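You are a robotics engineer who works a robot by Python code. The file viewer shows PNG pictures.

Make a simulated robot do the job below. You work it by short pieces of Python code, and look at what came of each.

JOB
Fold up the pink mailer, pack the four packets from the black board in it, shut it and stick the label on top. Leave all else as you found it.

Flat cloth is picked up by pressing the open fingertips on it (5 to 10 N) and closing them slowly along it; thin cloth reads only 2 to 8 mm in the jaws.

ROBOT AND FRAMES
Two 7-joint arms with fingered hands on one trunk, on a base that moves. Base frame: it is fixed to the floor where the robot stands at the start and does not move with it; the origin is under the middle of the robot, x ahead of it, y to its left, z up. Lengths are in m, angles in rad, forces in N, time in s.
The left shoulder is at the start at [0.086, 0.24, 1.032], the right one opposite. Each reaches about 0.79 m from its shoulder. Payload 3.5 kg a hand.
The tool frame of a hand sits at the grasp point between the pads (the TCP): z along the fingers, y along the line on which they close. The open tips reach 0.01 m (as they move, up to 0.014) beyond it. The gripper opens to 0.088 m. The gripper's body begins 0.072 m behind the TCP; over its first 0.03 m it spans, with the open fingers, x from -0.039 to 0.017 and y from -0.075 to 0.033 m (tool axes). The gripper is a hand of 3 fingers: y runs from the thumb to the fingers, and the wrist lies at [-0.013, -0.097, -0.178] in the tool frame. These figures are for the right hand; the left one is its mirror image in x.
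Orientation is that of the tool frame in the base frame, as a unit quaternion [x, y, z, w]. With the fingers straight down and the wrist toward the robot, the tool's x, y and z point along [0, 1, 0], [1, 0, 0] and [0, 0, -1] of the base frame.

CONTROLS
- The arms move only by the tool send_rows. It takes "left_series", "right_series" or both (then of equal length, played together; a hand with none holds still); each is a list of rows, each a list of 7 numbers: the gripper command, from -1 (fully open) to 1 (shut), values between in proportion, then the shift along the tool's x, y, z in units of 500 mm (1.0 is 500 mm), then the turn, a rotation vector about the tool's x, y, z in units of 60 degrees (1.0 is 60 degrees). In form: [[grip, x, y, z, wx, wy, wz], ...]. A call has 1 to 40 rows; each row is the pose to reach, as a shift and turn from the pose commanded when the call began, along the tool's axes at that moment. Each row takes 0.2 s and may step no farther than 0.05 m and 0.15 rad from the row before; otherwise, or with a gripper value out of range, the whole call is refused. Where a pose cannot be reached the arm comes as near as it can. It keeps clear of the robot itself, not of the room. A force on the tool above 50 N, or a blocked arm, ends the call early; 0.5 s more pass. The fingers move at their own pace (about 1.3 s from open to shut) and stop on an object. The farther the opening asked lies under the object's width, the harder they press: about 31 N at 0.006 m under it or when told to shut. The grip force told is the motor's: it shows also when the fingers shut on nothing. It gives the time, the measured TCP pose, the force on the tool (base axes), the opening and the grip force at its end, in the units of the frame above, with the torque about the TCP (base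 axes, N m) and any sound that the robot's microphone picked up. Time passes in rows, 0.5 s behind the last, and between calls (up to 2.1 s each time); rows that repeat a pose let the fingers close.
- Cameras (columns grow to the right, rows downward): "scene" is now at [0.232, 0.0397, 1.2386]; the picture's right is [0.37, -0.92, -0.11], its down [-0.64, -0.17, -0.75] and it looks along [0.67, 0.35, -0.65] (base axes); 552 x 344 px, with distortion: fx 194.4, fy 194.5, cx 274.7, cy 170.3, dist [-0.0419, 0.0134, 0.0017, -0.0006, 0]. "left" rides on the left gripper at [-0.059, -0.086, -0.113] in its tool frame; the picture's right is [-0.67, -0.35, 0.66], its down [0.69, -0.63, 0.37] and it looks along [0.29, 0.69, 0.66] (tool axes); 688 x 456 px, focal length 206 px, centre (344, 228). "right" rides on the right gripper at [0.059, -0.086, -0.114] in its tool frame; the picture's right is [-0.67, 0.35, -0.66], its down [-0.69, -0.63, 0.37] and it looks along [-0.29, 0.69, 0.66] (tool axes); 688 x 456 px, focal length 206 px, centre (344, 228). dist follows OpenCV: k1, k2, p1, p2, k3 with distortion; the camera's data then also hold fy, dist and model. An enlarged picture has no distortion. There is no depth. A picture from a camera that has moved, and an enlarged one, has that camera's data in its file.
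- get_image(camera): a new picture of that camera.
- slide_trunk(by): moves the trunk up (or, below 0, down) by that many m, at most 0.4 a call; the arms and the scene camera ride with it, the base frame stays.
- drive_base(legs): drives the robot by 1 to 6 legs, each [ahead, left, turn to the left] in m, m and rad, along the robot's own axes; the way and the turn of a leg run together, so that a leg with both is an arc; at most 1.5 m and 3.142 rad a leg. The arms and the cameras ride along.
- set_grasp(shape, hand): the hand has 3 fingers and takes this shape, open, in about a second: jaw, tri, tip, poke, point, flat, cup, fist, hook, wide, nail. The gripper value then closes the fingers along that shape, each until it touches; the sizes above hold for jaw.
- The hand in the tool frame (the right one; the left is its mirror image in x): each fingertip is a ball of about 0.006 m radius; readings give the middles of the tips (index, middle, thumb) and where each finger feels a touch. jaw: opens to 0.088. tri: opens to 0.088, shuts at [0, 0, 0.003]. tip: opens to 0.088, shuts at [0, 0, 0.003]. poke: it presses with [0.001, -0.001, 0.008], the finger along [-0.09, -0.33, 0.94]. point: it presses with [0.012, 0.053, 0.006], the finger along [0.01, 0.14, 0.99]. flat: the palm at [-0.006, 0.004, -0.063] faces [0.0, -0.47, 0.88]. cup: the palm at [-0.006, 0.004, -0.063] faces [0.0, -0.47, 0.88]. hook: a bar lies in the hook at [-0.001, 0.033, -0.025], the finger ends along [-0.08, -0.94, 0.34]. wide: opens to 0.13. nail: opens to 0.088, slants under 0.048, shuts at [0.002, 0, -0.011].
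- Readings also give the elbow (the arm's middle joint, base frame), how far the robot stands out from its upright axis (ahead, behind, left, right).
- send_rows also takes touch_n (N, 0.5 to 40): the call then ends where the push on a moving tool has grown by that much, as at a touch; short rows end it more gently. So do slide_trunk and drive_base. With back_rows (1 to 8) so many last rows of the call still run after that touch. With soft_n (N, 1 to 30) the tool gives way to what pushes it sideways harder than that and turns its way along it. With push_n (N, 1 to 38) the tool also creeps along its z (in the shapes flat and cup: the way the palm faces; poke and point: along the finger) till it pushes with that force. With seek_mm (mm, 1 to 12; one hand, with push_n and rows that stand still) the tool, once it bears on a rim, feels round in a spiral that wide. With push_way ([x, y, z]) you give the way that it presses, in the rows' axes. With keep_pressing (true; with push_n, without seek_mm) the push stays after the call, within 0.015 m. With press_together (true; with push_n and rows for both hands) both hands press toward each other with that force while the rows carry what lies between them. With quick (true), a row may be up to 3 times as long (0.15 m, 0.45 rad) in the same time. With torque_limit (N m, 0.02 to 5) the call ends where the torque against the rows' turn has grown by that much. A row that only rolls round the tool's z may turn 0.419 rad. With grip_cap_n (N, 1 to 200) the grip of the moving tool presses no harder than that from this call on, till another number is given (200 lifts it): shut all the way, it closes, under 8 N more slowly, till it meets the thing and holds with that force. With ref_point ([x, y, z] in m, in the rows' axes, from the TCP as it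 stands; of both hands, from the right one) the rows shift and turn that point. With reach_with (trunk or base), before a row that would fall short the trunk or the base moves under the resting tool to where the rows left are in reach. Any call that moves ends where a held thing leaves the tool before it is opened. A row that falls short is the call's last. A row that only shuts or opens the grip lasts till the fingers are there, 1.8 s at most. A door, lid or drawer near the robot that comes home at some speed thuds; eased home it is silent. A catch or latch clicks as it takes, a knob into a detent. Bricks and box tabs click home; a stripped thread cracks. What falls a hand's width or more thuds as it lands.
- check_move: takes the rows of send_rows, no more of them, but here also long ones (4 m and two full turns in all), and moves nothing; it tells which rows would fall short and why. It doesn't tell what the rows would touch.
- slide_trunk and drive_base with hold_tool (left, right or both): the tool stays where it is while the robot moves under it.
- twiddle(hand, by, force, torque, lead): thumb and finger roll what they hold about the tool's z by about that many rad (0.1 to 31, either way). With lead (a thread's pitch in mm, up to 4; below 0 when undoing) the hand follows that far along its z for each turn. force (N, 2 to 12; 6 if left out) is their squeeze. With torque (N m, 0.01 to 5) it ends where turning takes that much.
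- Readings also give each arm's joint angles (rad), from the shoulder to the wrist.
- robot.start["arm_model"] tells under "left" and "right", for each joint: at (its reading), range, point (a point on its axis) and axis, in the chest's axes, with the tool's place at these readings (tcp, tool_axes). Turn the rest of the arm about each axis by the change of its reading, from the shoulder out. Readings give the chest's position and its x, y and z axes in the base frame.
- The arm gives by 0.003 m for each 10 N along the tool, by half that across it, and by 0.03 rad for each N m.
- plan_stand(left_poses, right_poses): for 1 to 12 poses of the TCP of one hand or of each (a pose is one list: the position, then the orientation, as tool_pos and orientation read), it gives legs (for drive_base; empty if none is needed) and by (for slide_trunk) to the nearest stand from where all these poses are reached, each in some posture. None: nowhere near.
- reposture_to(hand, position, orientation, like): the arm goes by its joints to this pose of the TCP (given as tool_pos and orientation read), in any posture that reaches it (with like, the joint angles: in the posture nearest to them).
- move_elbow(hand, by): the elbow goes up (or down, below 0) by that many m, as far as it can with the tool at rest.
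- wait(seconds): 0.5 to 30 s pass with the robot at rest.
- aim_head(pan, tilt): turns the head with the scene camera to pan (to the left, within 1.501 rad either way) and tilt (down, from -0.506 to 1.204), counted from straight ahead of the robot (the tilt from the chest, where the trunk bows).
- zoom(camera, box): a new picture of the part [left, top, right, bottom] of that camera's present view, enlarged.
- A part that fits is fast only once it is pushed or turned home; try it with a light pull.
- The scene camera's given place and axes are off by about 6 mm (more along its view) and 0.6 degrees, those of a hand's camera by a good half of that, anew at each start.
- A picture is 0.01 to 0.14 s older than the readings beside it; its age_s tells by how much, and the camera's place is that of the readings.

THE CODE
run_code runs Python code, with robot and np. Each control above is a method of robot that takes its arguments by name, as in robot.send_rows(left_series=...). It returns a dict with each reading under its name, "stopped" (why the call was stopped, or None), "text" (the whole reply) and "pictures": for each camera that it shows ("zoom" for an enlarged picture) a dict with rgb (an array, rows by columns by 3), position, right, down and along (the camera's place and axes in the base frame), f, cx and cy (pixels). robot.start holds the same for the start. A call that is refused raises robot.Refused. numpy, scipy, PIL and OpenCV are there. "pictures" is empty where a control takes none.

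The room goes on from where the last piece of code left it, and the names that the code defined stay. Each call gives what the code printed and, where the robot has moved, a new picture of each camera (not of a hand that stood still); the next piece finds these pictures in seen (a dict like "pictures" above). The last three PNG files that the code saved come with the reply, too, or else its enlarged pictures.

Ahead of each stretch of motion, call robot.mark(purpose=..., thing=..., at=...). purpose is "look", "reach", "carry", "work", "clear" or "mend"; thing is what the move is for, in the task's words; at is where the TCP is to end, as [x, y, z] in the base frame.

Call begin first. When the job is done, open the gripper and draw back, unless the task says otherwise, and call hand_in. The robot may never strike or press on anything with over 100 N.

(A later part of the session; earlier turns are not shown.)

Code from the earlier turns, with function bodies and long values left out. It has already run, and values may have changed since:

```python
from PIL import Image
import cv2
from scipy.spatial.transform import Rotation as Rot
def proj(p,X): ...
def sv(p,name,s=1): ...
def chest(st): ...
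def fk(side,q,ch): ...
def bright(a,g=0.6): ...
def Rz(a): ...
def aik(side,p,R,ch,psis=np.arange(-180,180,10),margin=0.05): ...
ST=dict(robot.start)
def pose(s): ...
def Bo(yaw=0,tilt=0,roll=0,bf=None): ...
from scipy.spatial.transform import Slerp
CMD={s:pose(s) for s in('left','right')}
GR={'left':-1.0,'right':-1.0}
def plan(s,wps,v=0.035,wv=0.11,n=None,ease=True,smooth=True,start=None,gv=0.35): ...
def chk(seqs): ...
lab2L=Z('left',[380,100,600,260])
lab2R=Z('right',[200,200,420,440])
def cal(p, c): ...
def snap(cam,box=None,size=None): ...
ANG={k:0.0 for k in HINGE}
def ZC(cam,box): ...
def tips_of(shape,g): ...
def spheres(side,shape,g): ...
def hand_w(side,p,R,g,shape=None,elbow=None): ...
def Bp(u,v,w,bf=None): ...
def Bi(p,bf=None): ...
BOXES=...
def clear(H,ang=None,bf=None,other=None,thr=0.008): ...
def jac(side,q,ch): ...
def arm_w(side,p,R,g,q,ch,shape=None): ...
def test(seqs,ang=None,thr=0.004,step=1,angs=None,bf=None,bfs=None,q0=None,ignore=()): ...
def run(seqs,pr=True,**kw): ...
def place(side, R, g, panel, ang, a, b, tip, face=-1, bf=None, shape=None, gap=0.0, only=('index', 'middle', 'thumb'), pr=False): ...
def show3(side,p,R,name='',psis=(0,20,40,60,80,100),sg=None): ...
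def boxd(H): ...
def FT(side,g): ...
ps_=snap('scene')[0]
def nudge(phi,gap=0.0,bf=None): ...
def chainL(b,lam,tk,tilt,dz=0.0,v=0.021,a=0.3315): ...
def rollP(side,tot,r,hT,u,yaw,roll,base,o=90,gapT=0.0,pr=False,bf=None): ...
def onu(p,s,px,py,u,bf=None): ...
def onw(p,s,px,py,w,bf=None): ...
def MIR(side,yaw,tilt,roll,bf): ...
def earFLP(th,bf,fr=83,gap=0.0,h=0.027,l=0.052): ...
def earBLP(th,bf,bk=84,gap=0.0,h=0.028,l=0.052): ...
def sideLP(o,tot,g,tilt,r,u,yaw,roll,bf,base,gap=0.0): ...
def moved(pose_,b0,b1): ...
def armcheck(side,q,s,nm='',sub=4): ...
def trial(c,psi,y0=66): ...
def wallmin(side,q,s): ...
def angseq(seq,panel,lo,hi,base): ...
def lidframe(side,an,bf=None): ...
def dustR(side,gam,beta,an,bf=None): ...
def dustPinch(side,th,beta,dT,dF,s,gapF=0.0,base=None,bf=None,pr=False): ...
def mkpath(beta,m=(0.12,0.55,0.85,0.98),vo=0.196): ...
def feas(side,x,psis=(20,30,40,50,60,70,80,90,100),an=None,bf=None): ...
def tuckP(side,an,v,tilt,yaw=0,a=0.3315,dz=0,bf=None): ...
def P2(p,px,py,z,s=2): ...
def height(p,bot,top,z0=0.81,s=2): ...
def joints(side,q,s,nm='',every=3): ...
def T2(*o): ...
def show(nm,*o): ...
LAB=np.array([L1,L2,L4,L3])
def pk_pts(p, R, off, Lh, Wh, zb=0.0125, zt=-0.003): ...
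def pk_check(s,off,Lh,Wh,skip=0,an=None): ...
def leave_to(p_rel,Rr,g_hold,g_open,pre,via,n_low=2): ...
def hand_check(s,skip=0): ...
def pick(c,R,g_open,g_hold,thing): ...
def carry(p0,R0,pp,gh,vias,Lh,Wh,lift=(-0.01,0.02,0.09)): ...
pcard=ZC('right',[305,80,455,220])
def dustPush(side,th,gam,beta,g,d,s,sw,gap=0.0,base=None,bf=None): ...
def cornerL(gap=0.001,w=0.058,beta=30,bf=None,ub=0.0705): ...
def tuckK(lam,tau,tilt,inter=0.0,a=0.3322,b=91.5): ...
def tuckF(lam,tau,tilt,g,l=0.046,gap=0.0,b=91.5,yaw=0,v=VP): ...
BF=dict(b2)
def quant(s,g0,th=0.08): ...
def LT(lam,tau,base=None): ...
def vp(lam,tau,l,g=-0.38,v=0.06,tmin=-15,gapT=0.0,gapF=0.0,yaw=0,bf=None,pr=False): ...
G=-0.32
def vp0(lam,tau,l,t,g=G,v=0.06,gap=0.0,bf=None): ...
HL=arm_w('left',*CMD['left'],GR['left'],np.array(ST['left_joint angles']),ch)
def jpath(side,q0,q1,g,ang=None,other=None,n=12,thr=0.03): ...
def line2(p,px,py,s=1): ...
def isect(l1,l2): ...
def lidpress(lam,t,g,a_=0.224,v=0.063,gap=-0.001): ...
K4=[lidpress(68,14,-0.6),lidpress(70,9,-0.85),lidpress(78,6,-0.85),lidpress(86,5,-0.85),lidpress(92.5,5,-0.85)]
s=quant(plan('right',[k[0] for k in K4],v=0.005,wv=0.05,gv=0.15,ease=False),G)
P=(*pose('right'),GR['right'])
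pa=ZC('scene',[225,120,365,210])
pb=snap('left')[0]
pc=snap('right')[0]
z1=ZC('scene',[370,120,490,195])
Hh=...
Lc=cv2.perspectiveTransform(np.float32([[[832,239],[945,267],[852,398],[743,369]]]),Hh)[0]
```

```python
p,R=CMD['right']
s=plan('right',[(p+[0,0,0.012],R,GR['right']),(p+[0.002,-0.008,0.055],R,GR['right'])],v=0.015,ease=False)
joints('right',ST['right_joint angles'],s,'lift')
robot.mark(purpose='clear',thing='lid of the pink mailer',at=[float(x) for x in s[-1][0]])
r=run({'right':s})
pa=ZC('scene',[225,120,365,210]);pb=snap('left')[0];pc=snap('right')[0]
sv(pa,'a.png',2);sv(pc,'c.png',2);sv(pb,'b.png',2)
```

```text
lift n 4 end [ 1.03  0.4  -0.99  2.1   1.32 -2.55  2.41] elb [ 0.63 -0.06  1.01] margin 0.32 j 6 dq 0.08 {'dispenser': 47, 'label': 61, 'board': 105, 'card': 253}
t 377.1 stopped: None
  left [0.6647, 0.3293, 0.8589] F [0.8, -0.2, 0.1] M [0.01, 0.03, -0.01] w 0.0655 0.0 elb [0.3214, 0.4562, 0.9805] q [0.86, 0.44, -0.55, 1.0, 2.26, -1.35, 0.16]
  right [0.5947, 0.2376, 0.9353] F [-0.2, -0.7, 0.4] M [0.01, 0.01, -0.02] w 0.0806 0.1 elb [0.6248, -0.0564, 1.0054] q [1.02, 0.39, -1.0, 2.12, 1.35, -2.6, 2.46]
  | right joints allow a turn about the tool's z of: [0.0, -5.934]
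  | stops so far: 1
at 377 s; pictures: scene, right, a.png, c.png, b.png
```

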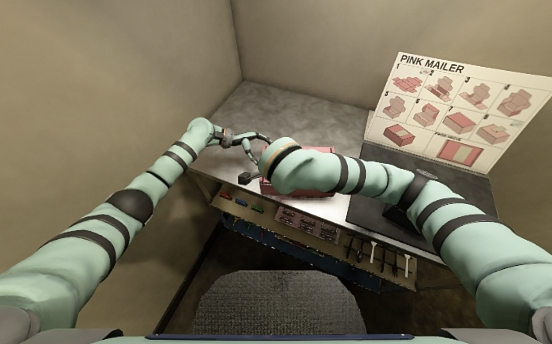

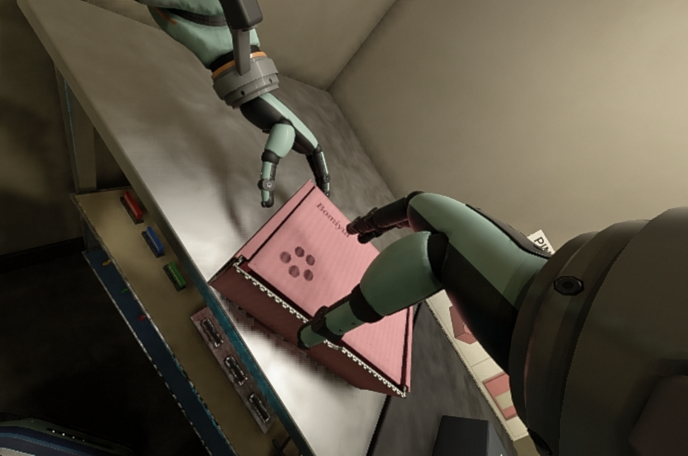

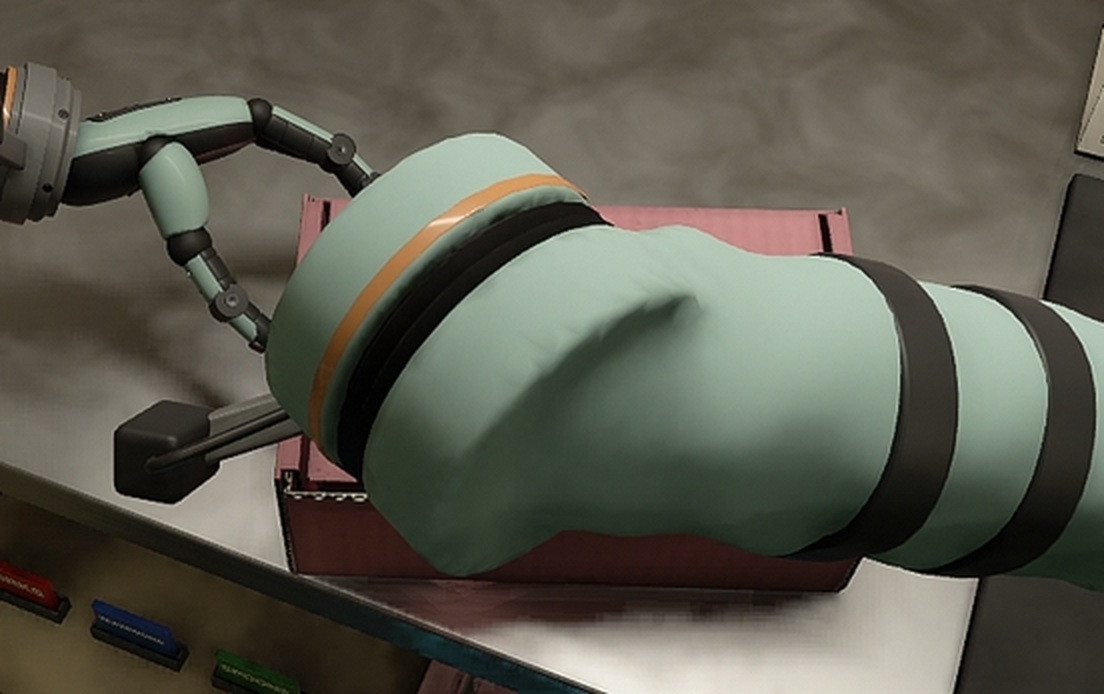

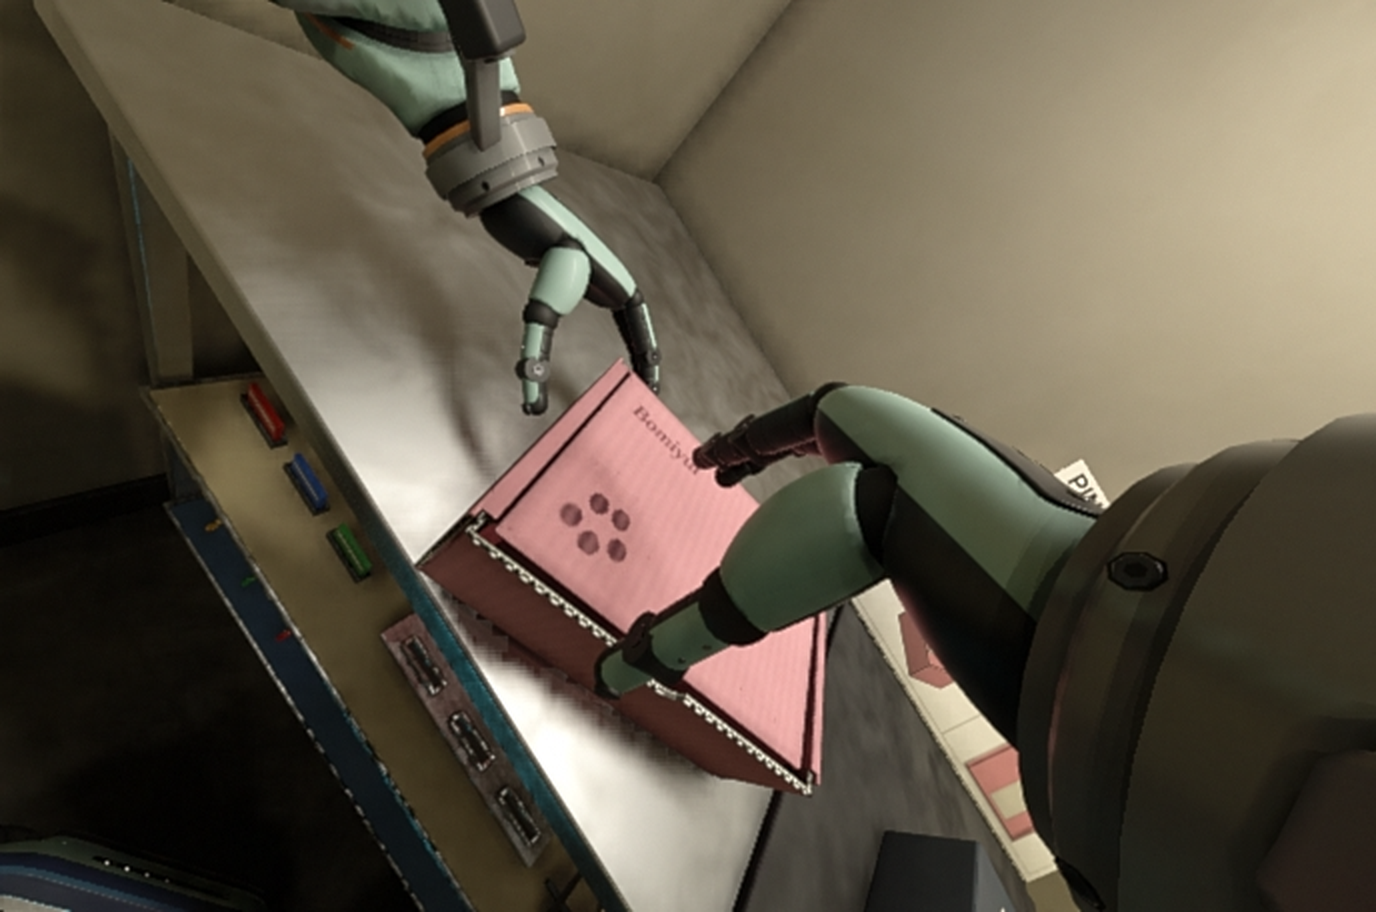

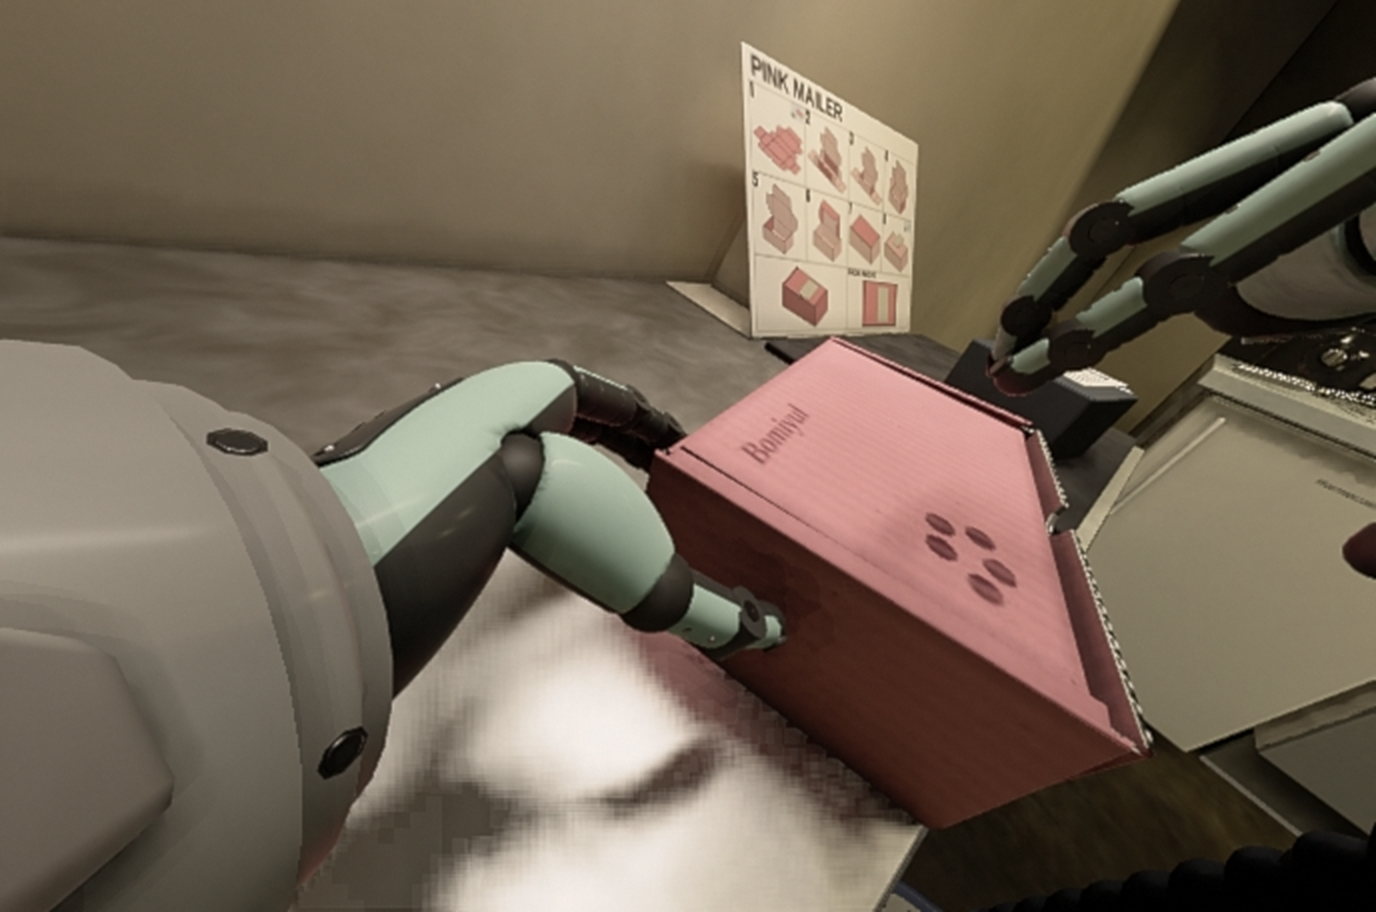

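```python
ANG.update(LT(92,91));print(ANG['lid'],ANG['back'])
def labR(h,pitch=0,roll=0):
    h,pt=np.radians([h,pitch]);z=np.array([np.cos(h)*np.cos(pt),np.sin(h)*np.cos(pt),-np.sin(pt)]);x=np.array([np.sin(h),-np.cos(h),0]);y=np.cross(z,x)
    return np.c_[x,y,z]@Rz(roll)
E0=(LAB[0]+LAB[1])/2;dl=(LAB[2]+LAB[3])/2-E0;dl[2]=0;Ll=np.linalg.norm(dl);dl/=Ll;HLAB=np.degrees(np.arctan2(dl[1],dl[0]));print(E0,HLAB,Ll,labR(HLAB).round(2))
ps=(20,40,60,80,100)
show3('right',E0-dl*0.045,labR(HLAB),'pre',ps)
show3('right',E0+dl*0.01,labR(HLAB),'grasp',ps)
show3('right',Bp(-0.045,-0.02,0.108),labR(BF['yaw'],14),'place',ps)
print(ST['right_joint angles'])
for g in(0.3,0.9):
    n,P,r_=spheres('right','jaw',g)
    print(g,[(k,P[i].round(3).tolist(),round(r_[i],4)) for i,k in enumerate(n) if k.startswith('middle') and i%2==0])
```

```text
89.52127596948289 92.47872403051711
[ 0.7039 -0.2116  0.8896] 84.23414446794412 0.1136962073186779 [[ 0.99  0.    0.1 ]
 [-0.1   0.    0.99]
 [ 0.   -1.    0.  ]]
pre
    40 [-0.21  0.6   0.88  1.61  2.48 -2.33  2.55] elbow [ 0.4  -0.35  0.94]
    40 [-0.21  0.6   0.88  1.61 -2.39  2.33 -2.31] elbow [ 0.4  -0.35  0.94]
    60 [-0.4   0.78  0.7   1.61  2.47 -1.93  2.27] elbow [ 0.38 -0.39  0.98]
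    60 [-0.4   0.78  0.7   1.61 -1.92  1.93 -2.12] elbow [ 0.38 -0.39  0.98]
    80 [-0.57  0.98  0.54  1.61  2.58 -1.61  2.03] elbow [ 0.39 -0.42  1.04]
    80 [-0.57  0.98  0.54  1.61 -1.53  1.61 -2.07] elbow [ 0.39 -0.42  1.04]
    100 [-0.72  1.19  0.4   1.61  2.77 -1.36  1.76] elbow [ 0.41 -0.44  1.1 ]
    100 [-0.72  1.19  0.4   1.61 -1.14  1.36 -2.14] elbow [ 0.41 -0.44  1.1 ]
grasp
    20 [ 0.    0.39  0.97  1.75  2.51 -2.69  2.92] elbow [ 0.42 -0.28  0.9 ]
    40 [-0.2   0.56  0.77  1.75  2.35 -2.16  2.56] elbow [ 0.4  -0.33  0.93]
    40 [-0.2   0.56  0.77  1.75 -2.3   2.16 -2.08] elbow [ 0.4  -0.33  0.93]
    60 [-0.38  0.77  0.6   1.75  2.36 -1.76  2.32] elbow [ 0.39 -0.38  0.98]
    60 [-0.38  0.77  0.6   1.75 -1.87  1.76 -1.92] elbow [ 0.39 -0.38  0.98]
    80 [-0.53  0.99  0.45  1.75  2.46 -1.43  2.08] elbow [ 0.4  -0.42  1.04]
    80 [-0.53  0.99  0.45  1.75 -1.5   1.43 -1.88] elbow [ 0.4  -0.42  1.04]
    100 [-0.68  1.23  0.33  1.75  2.67 -1.16  1.81] elbow [ 0.42 -0.44  1.1 ]
    100 [-0.68  1.23  0.33  1.75 -1.1   1.16 -1.97] elbow [ 0.42 -0.44  1.1 ]
place
    20 [ 0.43  0.17 -0.68  2.18  0.67 -2.32 -1.5 ] elbow [ 0.48 -0.11  0.88]
    20 [ 0.43  0.17 -0.68  2.18  2.09  2.32 -0.07] elbow [ 0.48 -0.11  0.88]
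    40 [ 0.64  0.39 -0.85  2.18  0.93 -2.37 -1.14] elbow [ 0.55 -0.13  0.92]
    40 [ 0.64  0.39 -0.85  2.18  2.31  2.37  0.23] elbow [ 0.55 -0.13  0.92]
    60 [ 0.89  0.57 -1.07  2.18  1.11 -2.27 -0.88] elbow [ 0.61 -0.14  0.99]
    60 [ 0.89  0.57 -1.07  2.18  2.6   2.27  0.61] elbow [ 0.61 -0.14  0.99]
    80 [ 1.19  0.68 -1.34  2.18  1.19 -2.08 -0.7 ] elbow [ 0.65 -0.12  1.06]
    100 [ 1.51  0.7  -1.64  2.18  1.22 -1.84 -0.56] elbow [ 0.67 -0.09  1.14]
[1.023, 0.394, -0.995, 2.124, 1.351, -2.597, 2.459]
0.3 [('middle1', [-0.012, 0.025, -0.068], np.float64(0.009)), ('middle1', [-0.011, 0.029, -0.055], np.float64(0.0087)), ('middle1', [-0.011, 0.034, -0.041], np.float64(0.0083)), ('middle1', [-0.01, 0.038, -0.028], np.float64(0.008)), ('middle2', [-0.01, 0.035, -0.023], np.float64(0.0077)), ('middle2', [-0.01, 0.03, -0.013], np.float64(0.007)), ('middle2', [-0.009, 0.024, -0.002], np.float64(0.0063))]
0.9 [('middle1', [-0.012, 0.025, -0.068], np.float64(0.009)), ('middle1', [-0.011, 0.026, -0.054], np.float64(0.0087)), ('middle1', [-0.011, 0.027, -0.04], np.float64(0.0083)), ('middle1', [-0.01, 0.028, -0.026], np.float64(0.008)), ('middle2', [-0.01, 0.025, -0.021], np.float64(0.0077)), ('middle2', [-0.01, 0.018, -0.011], np.float64(0.007)), ('middle2', [-0.009, 0.012, -0.002], np.float64(0.0063))]
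at 377 s; pictures: none, as the robot has not moved
```

```python
qR=np.array(ST['right_joint angles']);ch=chest(ST)
HL=arm_w('left',*CMD['left'],GR['left'],np.array(ST['left_joint angles']),ch)
pre=(E0-dl*0.05,labR(HLAB))
q1=[q for a_,q,e in aik('right',*pre,ch,(70,),margin=0.0) if q[5]<0][0];print(q1.round(2))
for t in np.linspace(0,1,11):
    q=qR+(q1-qR)*t;p,R,_,_=jac('right',q,ch);H=arm_w('right',p,R,0,q,ch);pts=fk('right',q,ch)[2]
    ax=R@np.array([0,.602,.799])
    print(round(t,1),p.round(3),'wrist',(p+R@[-.013,-.097,-.178]).round(2),'elb',pts[3].round(2),'ax',ax.round(2),'z',R[:,2].round(2),'y',R[:,1].round(2),boxd(H),clear(H,ANG,other=HL,thr=0.02))
```

```text
[-0.49  0.87  0.63  1.6   2.52 -1.78  2.15]
0.0 [0.593 0.235 0.937] wrist [0.5  0.17 1.11] elb [ 0.63 -0.06  1.  ] ax [ 0.61  0.29 -0.74] z [ 0.08  0.04 -1.  ] y [0.9  0.43 0.09] {'dispenser': 57, 'label': 70, 'board': 115, 'card': 252} {}
0.1 [0.605 0.203 0.899] wrist [0.55 0.16 1.09] elb [ 0.62 -0.1   0.98] ax [ 0.41  0.19 -0.89] z [-0.19  0.02 -0.98] y [ 0.94  0.29 -0.18] {'dispenser': 27, 'label': 34, 'board': 85, 'card': 265} {'index2-lid': 9, 'middle2-lid': 8}
0.2 [0.611 0.167 0.866] wrist [0.6  0.13 1.07] elb [ 0.6  -0.14  0.95] ax [ 0.19  0.14 -0.97] z [-0.44  0.07 -0.9 ] y [ 0.89  0.15 -0.43] {'dispenser': 8, 'label': 20, 'board': 60, 'card': 279} {'index2-front': 15, 'middle2-front': 10, 'thumb2-front': 16, 'index1-lid': -9, 'index2-lid': -9, 'middle1-lid': -8, 'middle2-lid': -8, 'index2-tuck': 8, 'middle2-tuck': 3, 'forearm-dispenser': 8}
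0.3 [0.616 0.128 0.841] wrist [0.65 0.08 1.04] elb [ 0.58 -0.18  0.94] ax [-0.04  0.15 -0.99] z [-0.63  0.18 -0.76] y [ 0.77  0.01 -0.64] {'dispenser': 5, 'label': 24, 'board': 42, 'card': 235} {'index2-base': 14, 'middle2-base': 12, 'index1-front': 19, 'index2-front': -5, 'middle1-front': 12, 'middle2-front': -8, 'thumb1-front': 9, 'thumb2-front': 12, 'palm-front': 12, 'index1-lid': -10, 'middle1-lid': -10, 'thumb1-lid': 17, 'palm-lid': -9, 'index1-tuck': 13, 'index2-tuck': -7, 'middle1-tuck': 6, 'middle2-tuck': -6, 'thumb1-tuck': 17, 'palm-tuck': 6, 'middle1-outR': 3, 'middle2-outR': 16, 'palm-outR': 2, 'index1-stripR': 19, 'middle1-stripR': -1, 'palm-stripR': -4, 'index1-inR': 18, 'middle1-inR': -3, 'middle2-inR': 10, 'palm-inR': -4, 'middle1-earFR': 0, 'middle2-earFR': 14, 'palm-earFR': 0, 'index1-dustR': 14, 'middle1-dustR': -7, 'middle2-dustR': 9, 'palm-dustR': -6, 'index2-table': 17, 'middle2-table': 14, 'forearm-dispenser': 5}
0.4 [0.62  0.086 0.824] wrist [0.69 0.02 1.  ] elb [ 0.55 -0.22  0.93] ax [-0.22  0.22 -0.95] z [-0.73  0.34 -0.59] y [ 0.6  -0.08 -0.79] {'dispenser': 11, 'label': 26, 'board': 19, 'card': 198} {'index1-base': 0, 'index2-base': -3, 'middle1-base': 10, 'middle2-base': 7, 'index1-front': 0, 'index2-front': -8, 'middle1-front': 12, 'middle2-front': 8, 'thumb1-front': -6, 'thumb2-front': 13, 'palm-front': 18, 'thumb1-lid': 7, 'index1-tuck': 13, 'index2-tuck': 9, 'thumb1-tuck': 10, 'index1-outR': -6, 'index2-outR': -9, 'middle1-outR': 10, 'middle2-outR': 6, 'thumb1-outR': -4, 'palm-outR': 9, 'thumb1-stripR': -1, 'palm-stripR': 12, 'index1-inR': 0, 'index2-inR': -2, 'middle1-inR': 17, 'middle2-inR': 15, 'thumb1-inR': 3, 'palm-inR': 15, 'index1-earFR': -3, 'index2-earFR': -8, 'middle1-earFR': 12, 'middle2-earFR': 8, 'thumb1-earFR': -5, 'thumb2-earFR':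 15, 'palm-earFR': 12, 'index1-dustR': 12, 'index2-dustR': 17, 'thumb1-dustR': 10, 'palm-dustR': 18, 'index1-table': 2, 'index2-table': -5, 'middle1-table': -1, 'middle2-table': -6, 'forearm-dispenser': 12}
0.5 [0.628 0.04  0.814] wrist [ 0.71 -0.05  0.98] elb [ 0.52 -0.26  0.92] ax [-0.34  0.33 -0.88] z [-0.74  0.51 -0.43] y [ 0.42 -0.14 -0.9 ] {'dispenser': 3, 'label': 11, 'board': -12, 'card': 180} {'index1-table': -8, 'index2-table': -8, 'middle1-table': -8, 'middle2-table': -8, 'palm-table': 13, 'flange-dispenser': 12, 'forearm-dispenser': 3, 'forearm-label': 12, 'index1-board': -9, 'index2-board': 1, 'middle1-board': -9, 'middle2-board': 4, 'palm-board': -12}
0.6 [ 0.638 -0.01   0.811] wrist [ 0.72 -0.13  0.95] elb [ 0.49 -0.3   0.93] ax [-0.38  0.46 -0.8 ] z [-0.67  0.69 -0.28] y [ 0.25 -0.15 -0.96] {'dispenser': -13, 'label': -9, 'board': -12, 'card': 176} {'index1-table': -9, 'index2-table': -8, 'middle1-table': -9, 'middle2-table': -8, 'palm-table': 0, 'index1-dispenser': 9, 'middle1-dispenser': -7, 'thumb1-dispenser': 0, 'palm-dispenser': -13, 'flange-dispenser': -9, 'wrist-dispenser': 1, 'forearm-dispenser': -1, 'palm-label': -1, 'flange-label': -9, 'wrist-label': -1, 'forearm-label': -1, 'index1-board': -9, 'index2-board': 10, 'middle1-board': -9, 'middle2-board': 11, 'thumb1-board': 13, 'thumb2-board': 6, 'palm-board': -12}
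0.7 [ 0.651 -0.067  0.816] wrist [ 0.72 -0.21  0.94] elb [ 0.46 -0.33  0.94] ax [-0.35  0.59 -0.73] z [-0.52  0.84 -0.17] y [ 0.11 -0.13 -0.99] {'dispenser': -14, 'label': -10, 'board': -12, 'card': 181} {'index1-table': -9, 'index2-table': -8, 'middle1-table': -9, 'middle2-table': -8, 'palm-table': -2, 'index1-dispenser': -4, 'index2-dispenser': 13, 'middle1-dispenser': -4, 'thumb1-dispenser': -14, 'thumb2-dispenser': -10, 'palm-dispenser': -13, 'flange-dispenser': -9, 'wrist-dispenser': -6, 'bracket-dispenser': 13, 'palm-label': 0, 'flange-label': -9, 'wrist-label': -10, 'bracket-label': 11, 'forearm-label': -1, 'index1-board': -9, 'index2-board': 5, 'middle1-board': -9, 'middle2-board': 6, 'thumb1-board': 10, 'thumb2-board': 12, 'palm-board': -12}
0.8 [ 0.665 -0.13   0.831] wrist [ 0.71 -0.29  0.94] elb [ 0.43 -0.36  0.96] ax [-0.24  0.7  -0.67] z [-0.32  0.94 -0.09] y [ 0.02 -0.09 -1.  ] {'dispenser': -11, 'label': -1, 'board': -12, 'card': 183} {'index1-table': -8, 'index2-table': -8, 'middle1-table': -8, 'middle2-table': -8, 'palm-table': 7, 'index1-dispenser': -6, 'index2-dispenser': -1, 'middle1-dispenser': 1, 'middle2-dispenser': -1, 'thumb1-dispenser': -12, 'thumb2-dispenser': -10, 'palm-dispenser': 3, 'thumb1-label': 6, 'thumb2-label': 6, 'palm-label': -2, 'flange-label': 6, 'index1-board': -9, 'index2-board': -7, 'middle1-board': -9, 'middle2-board': -6, 'palm-board': -12}
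0.9 [ 0.679 -0.197  0.856] wrist [ 0.69 -0.37  0.96] elb [ 0.4  -0.39  0.98] ax [-0.1   0.77 -0.63] z [-0.11  0.99 -0.04] y [-0.01 -0.04 -1.  ] {'dispenser': 10, 'label': -7, 'board': -8, 'card': 195} {'index1-table': 9, 'index2-table': 9, 'middle1-table': 7, 'middle2-table': 7, 'index2-dispenser': 12, 'middle2-dispenser': 14, 'thumb2-dispenser': 11, 'thumb1-label': 9, 'thumb2-label': -7, 'index1-board': -8, 'index2-board': -8, 'middle1-board': -8, 'middle2-board': -8, 'palm-board': 2}
1.0 [ 0.691 -0.265  0.893] wrist [ 0.66 -0.44  0.99] elb [ 0.38 -0.41  1.01] ax [ 0.08  0.79 -0.6 ] z [ 0.1   0.99 -0.  ] y [-0. -0. -1.] {'dispenser': 77, 'label': 47, 'board': 17, 'card': 216} {}
at 377 s; pictures: none, as the robot has not moved
```

```python
R0=CMD['right'][1];R1=labR(HLAB)
sl=Slerp([0,1],Rot.from_matrix(np.array([R0,R1])));print(np.degrees(np.linalg.norm(Rot.from_matrix(R1@R0.T).as_rotvec())),Rot.from_matrix(R1@R0.T).as_rotvec().round(2))
GP=0.25
wp=[([0.612,0.15,0.965],sl(0.22).as_matrix(),-0.6),([0.64,0.0,0.985],sl(0.5).as_matrix(),-0.3),([0.675,-0.18,0.995],sl(0.8).as_matrix(),0.0),([0.694,-0.285,0.945],sl(0.98).as_matrix(),GP),(E0-dl*0.05,R1,GP)]
wp=[(np.array(p),R,g) for p,R,g in wp]
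s=quant(plan('right',wp,v=0.04,wv=0.12),GR['right'])
Q=test({'right':s},ang=ANG,thr=0.02)['right']
for x,q in list(zip(s,Q))[::2]: print(x[0].round(3),q.round(2),fk('right',q,ch)[2][3].round(2),boxd(arm_w('right',*x,q,ch)))
r=chk({'right':s})
```

```text
141.31794656272623 [ 1.11  1.58 -1.54]
near: {}
  right n 24 end q [-0.31  0.7   0.79  1.59  2.47 -2.12  2.4 ] elbow [ 0.39 -0.37  0.96] limit margin 0.0 j 4 max dq 0.17 elb zmin 0.96
[0.596 0.233 0.938] [ 1.01  0.41 -0.97  2.14  1.39 -2.61  2.49] [ 0.63 -0.07  1.  ] {'dispenser': 56, 'label': 67, 'board': 115, 'card': 251}
[0.603 0.199 0.952] [ 0.96  0.52 -0.85  2.26  1.56 -2.64  2.68] [ 0.64 -0.1   1.  ] {'dispenser': 56, 'label': 57, 'board': 118, 'card': 244}
[0.61  0.159 0.963] [ 0.87  0.65 -0.71  2.37  1.67 -2.56  2.78] [ 0.64 -0.15  1.01] {'dispenser': 60, 'label': 58, 'board': 121, 'card': 243}
[0.619 0.115 0.971] [ 0.71  0.78 -0.49  2.46  1.74 -2.44  2.79] [ 0.63 -0.21  1.  ] {'dispenser': 57, 'label': 55, 'board': 116, 'card': 260}
[0.628 0.064 0.979] [ 0.48  0.87 -0.19  2.51  1.82 -2.29  2.73] [ 0.59 -0.27  0.99] {'dispenser': 84, 'label': 68, 'board': 109, 'card': 254}
[0.638 0.011 0.984] [ 0.23  0.9   0.14  2.5   1.94 -2.18  2.63] [ 0.54 -0.32  0.98] {'dispenser': 87, 'label': 102, 'board': 108, 'card': 251}
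[ 0.648 -0.043  0.988] [ 0.01  0.87  0.43  2.43  2.09 -2.12  2.56] [ 0.49 -0.35  0.98] {'dispenser': 66, 'label': 72, 'board': 127, 'card': 249}
[ 0.659 -0.1    0.992] [-0.15  0.84  0.65  2.31  2.26 -2.1   2.51] [ 0.45 -0.37  0.98] {'dispenser': 68, 'label': 66, 'board': 130, 'card': 249}
[ 0.671 -0.157  0.995] [-0.27  0.84  0.8   2.14  2.41 -2.1   2.48] [ 0.42 -0.39  0.99] {'dispenser': 67, 'label': 63, 'board': 127, 'card': 232}
[ 0.681 -0.219  0.989] [-0.37  0.84  0.88  1.93  2.55 -2.13  2.46] [ 0.4 -0.4  1. ] {'dispenser': 79, 'label': 64, 'board': 118, 'card': 220}
[ 0.691 -0.279  0.959] [-0.41  0.84  0.88  1.67  2.63 -2.17  2.43] [ 0.39 -0.41  1.  ] {'dispenser': 103, 'label': 73, 'board': 86, 'card': 215}
[ 0.698 -0.27   0.904] [-0.33  0.73  0.81  1.59  2.52 -2.14  2.41] [ 0.39 -0.38  0.97] {'dispenser': 81, 'label': 47, 'board': 30, 'card': 209}
check: 24 every row is in reach
right fingertips at the last pose, as now bent (base frame): [[0.703, -0.258, 0.845], [0.689, -0.258, 0.843], [0.697, -0.26, 0.937]]
at 377 s; pictures: scene
```

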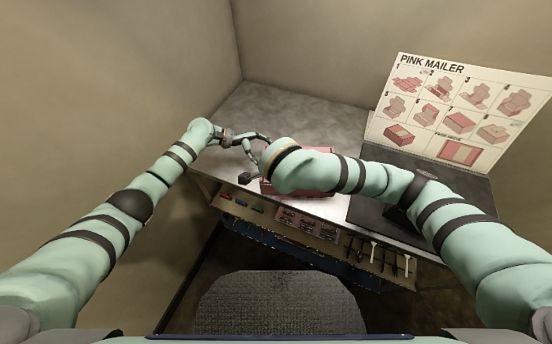

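```python
wp=[([0.63,0.15,0.965],sl(0.22).as_matrix(),-0.6),([0.675,0.0,0.99],sl(0.5).as_matrix(),-0.3),([0.69,-0.18,0.995],sl(0.8).as_matrix(),0.0),([0.696,-0.28,0.945],sl(0.98).as_matrix(),GP),(E0-dl*0.05,R1,GP)]
wp=[(np.array(p),R,g) for p,R,g in wp]
s=quant(plan('right',wp,v=0.04,wv=0.12),GR['right'])
Q=test({'right':s},ang=ANG,thr=0.02)['right'];joints('right',qR,s)
print(min((x[0]+x[1]@[-.013,-.097,-.178])[1] for x in s))
im=ps_['rgb'].copy();im=cv2.resize(bright(im,0.7),None,fx=2,fy=2)
for x in np.arange(0.4,1.01,0.1):
    for y in(-0.4,-0.5,-0.6):
        u_,v_=proj(ps_,np.array([x,y,0.8]))[0];cv2.circle(im,(int(u_*2),int(v_*2)),3,(255,0,0) if y==-0.5 else (0,255,255),-1)
Image.fromarray(im).save('a.png')
p=cal(robot.start['pictures']['scene'],'scene');sv(bright(p['rgb'],0.7),'b.png',2)
```

```text
near: {}
  right n 24 end q [-0.32  0.71  0.78  1.59  2.47 -2.1   2.38] elbow [ 0.39 -0.38  0.97] limit margin 0.11 j 4 max dq 0.15 elb zmin 0.97
 n 24 end [-0.32  0.71  0.77  1.59  2.46 -2.08  2.37] elb [ 0.39 -0.38  0.97] margin 0.12 j 4 dq 0.15 {'dispenser': 53, 'label': 42, 'board': 16, 'card': 208}
-0.4541056055119853
at 377 s; pictures: a.png, b.png
```

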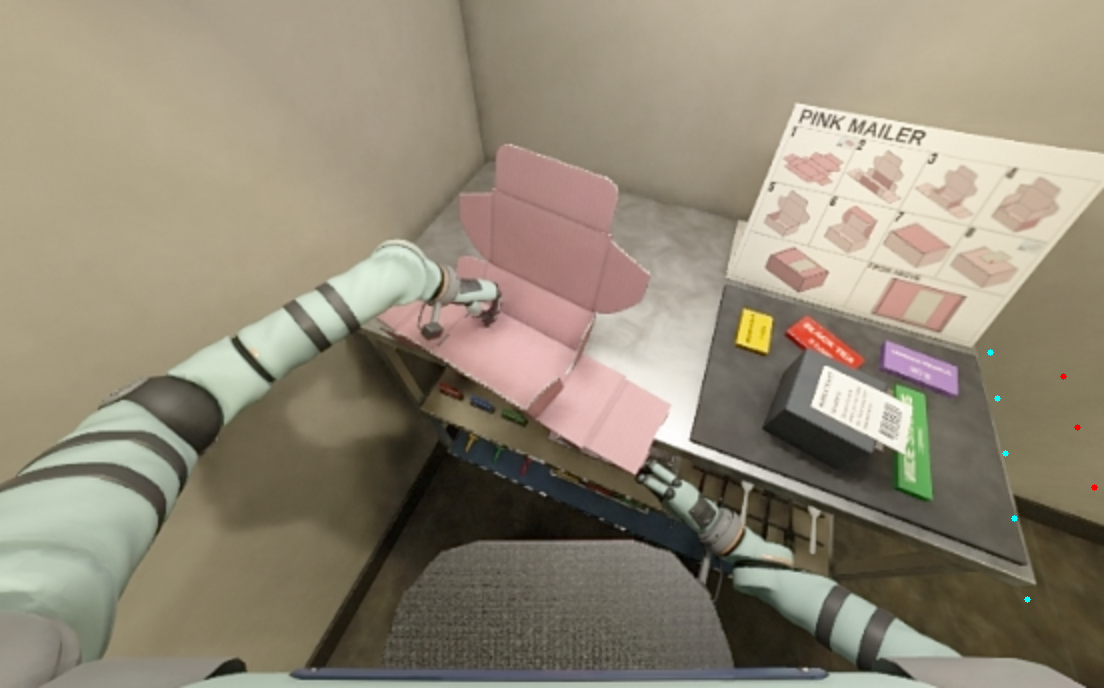

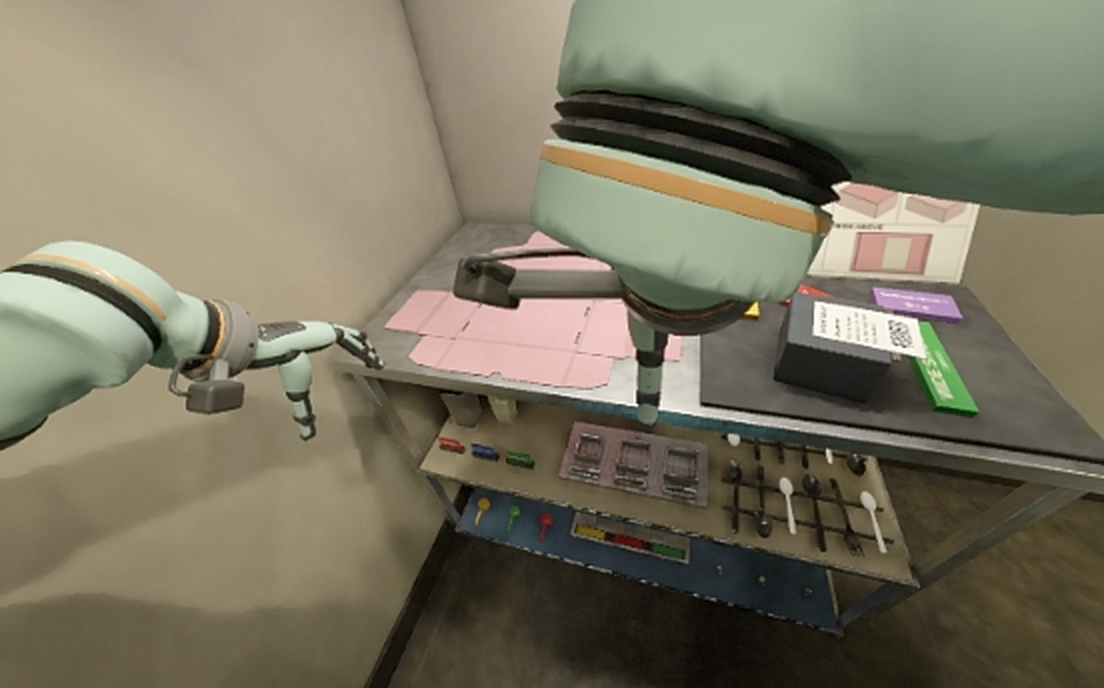

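```python
r=chk({'right':s});assert 'every row' in r['text']
robot.mark(purpose='reach',thing='label',at=[float(x) for x in E0+dl*0.008])
r=run({'right':s})
pa=ZC('scene',[380,150,500,260]);pc=snap('right')[0]
print(proj(pc,LAB).round())
print([l for l in r['text'].split('\n') if 'tips' in l])
sv(pa,'a.png',2);sv(pc,'c.png',2)
```

```text
check: 24 every row is in reach
right fingertips at the last pose, as now bent (base frame): [[0.703, -0.258, 0.845], [0.689, -0.258, 0.843], [0.697, -0.26, 0.937]]
t 382.3 stopped: None
  left [0.6655, 0.3278, 0.8593] F [0.3, -0.1, -0.6] M [-0.03, 0.02, -0.02] w 0.0655 0.1 elb [0.3175, 0.4584, 0.9811] q [0.86, 0.44, -0.55, 0.99, 2.26, -1.36, 0.16]
  right [0.6979, -0.264, 0.8905] F [-0.1, 0.2, -1.0] M [0.0, -0.03, -0.01] w 0.0318 0.1 elb [0.3816, -0.3916, 0.9903] q [-0.4, 0.79, 0.7, 1.58, 2.48, -1.93, 2.25]
  | right joints allow a turn about the tool's z of: [0.524, -2.269]
  | stops so far: 1
[[331. 307.]
 [269. 254.]
 [230. 281.]
 [278. 316.]]
['left_fingertips: [[-0.0049, 0.0398, 0.0026], [0.0091, 0.0393, 0.0024], [0.0, -0.0403, 0.0017]]', 'right_fingertips: [[0.0046, 0.0219, 0.0018], [-0.0088, 0.0216, 0.0032], [0.0007, -0.0233, 0.0033]]']
at 382 s; pictures: scene, right, a.png, c.png
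```

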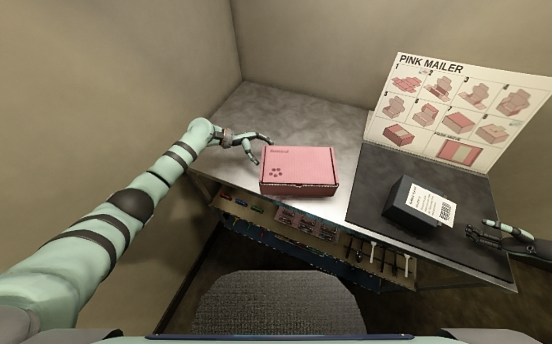

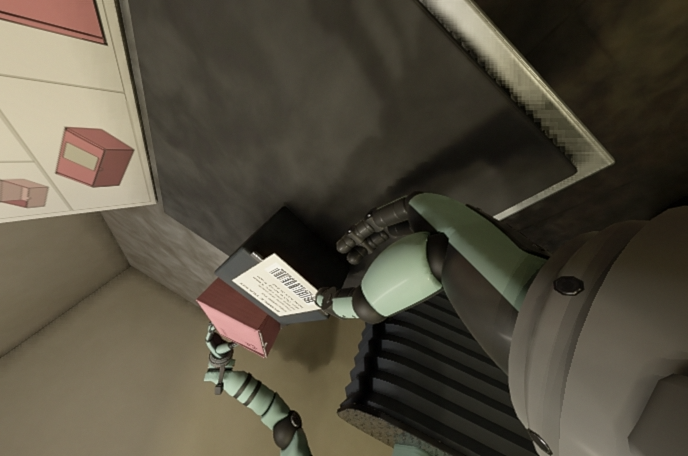

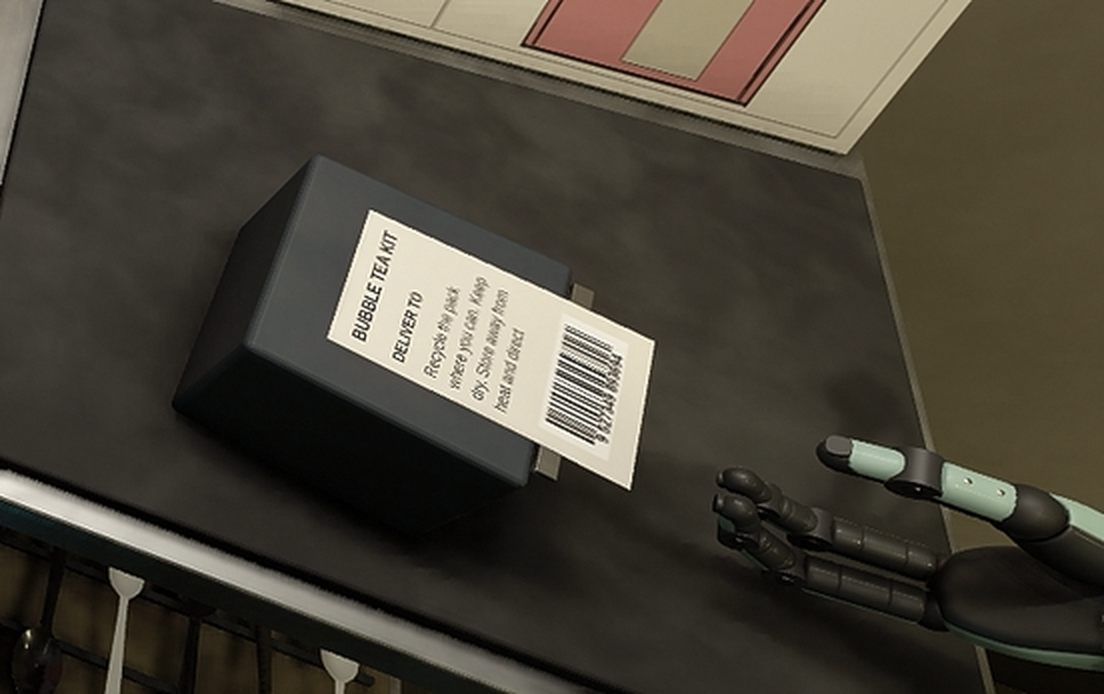

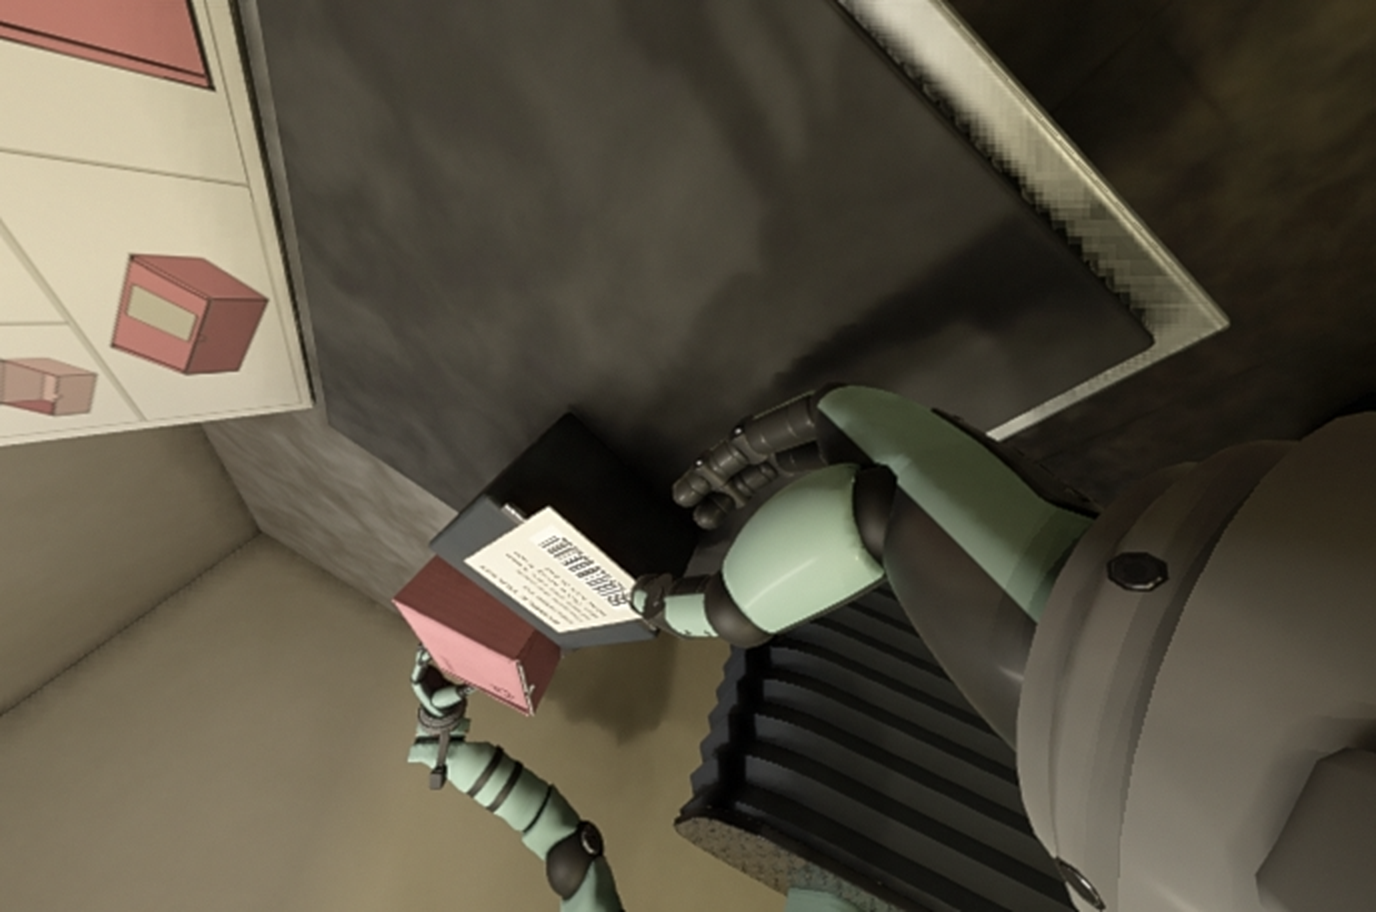

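```python
zr=ZC('right',[220,236,370,336]);sv(zr,'z.png',2)
zs=ZC('scene',[230,135,355,210]);sv(zs,'b.png',2)
P=pose('right');T3=np.array(ST['right_fingertips'])@P[1].T+P[0];print(T3.round(4),(proj(pa,T3)*2+.5).round(),(proj(zr,T3)*2+.5).round())
print((proj(pa,LAB)*2+.5).round(),(proj(zr,LAB)*2+.5).round())
```

```text
[[ 0.7027 -0.2627  0.8686]
 [ 0.6896 -0.26    0.8689]
 [ 0.6988 -0.2607  0.9138]] [[744. 487.]
 [738. 512.]
 [840. 456.]] [[1137.   87.]
 [1225.  193.]
 [ 940.  563.]]
[[631. 487.]
 [653. 337.]
 [370. 210.]
 [328. 338.]] [[1018.  650.]
 [ 448.  165.]
 [  96.  411.]
 [ 529.  735.]]
at 382 s; pictures: z.png, b.png
```

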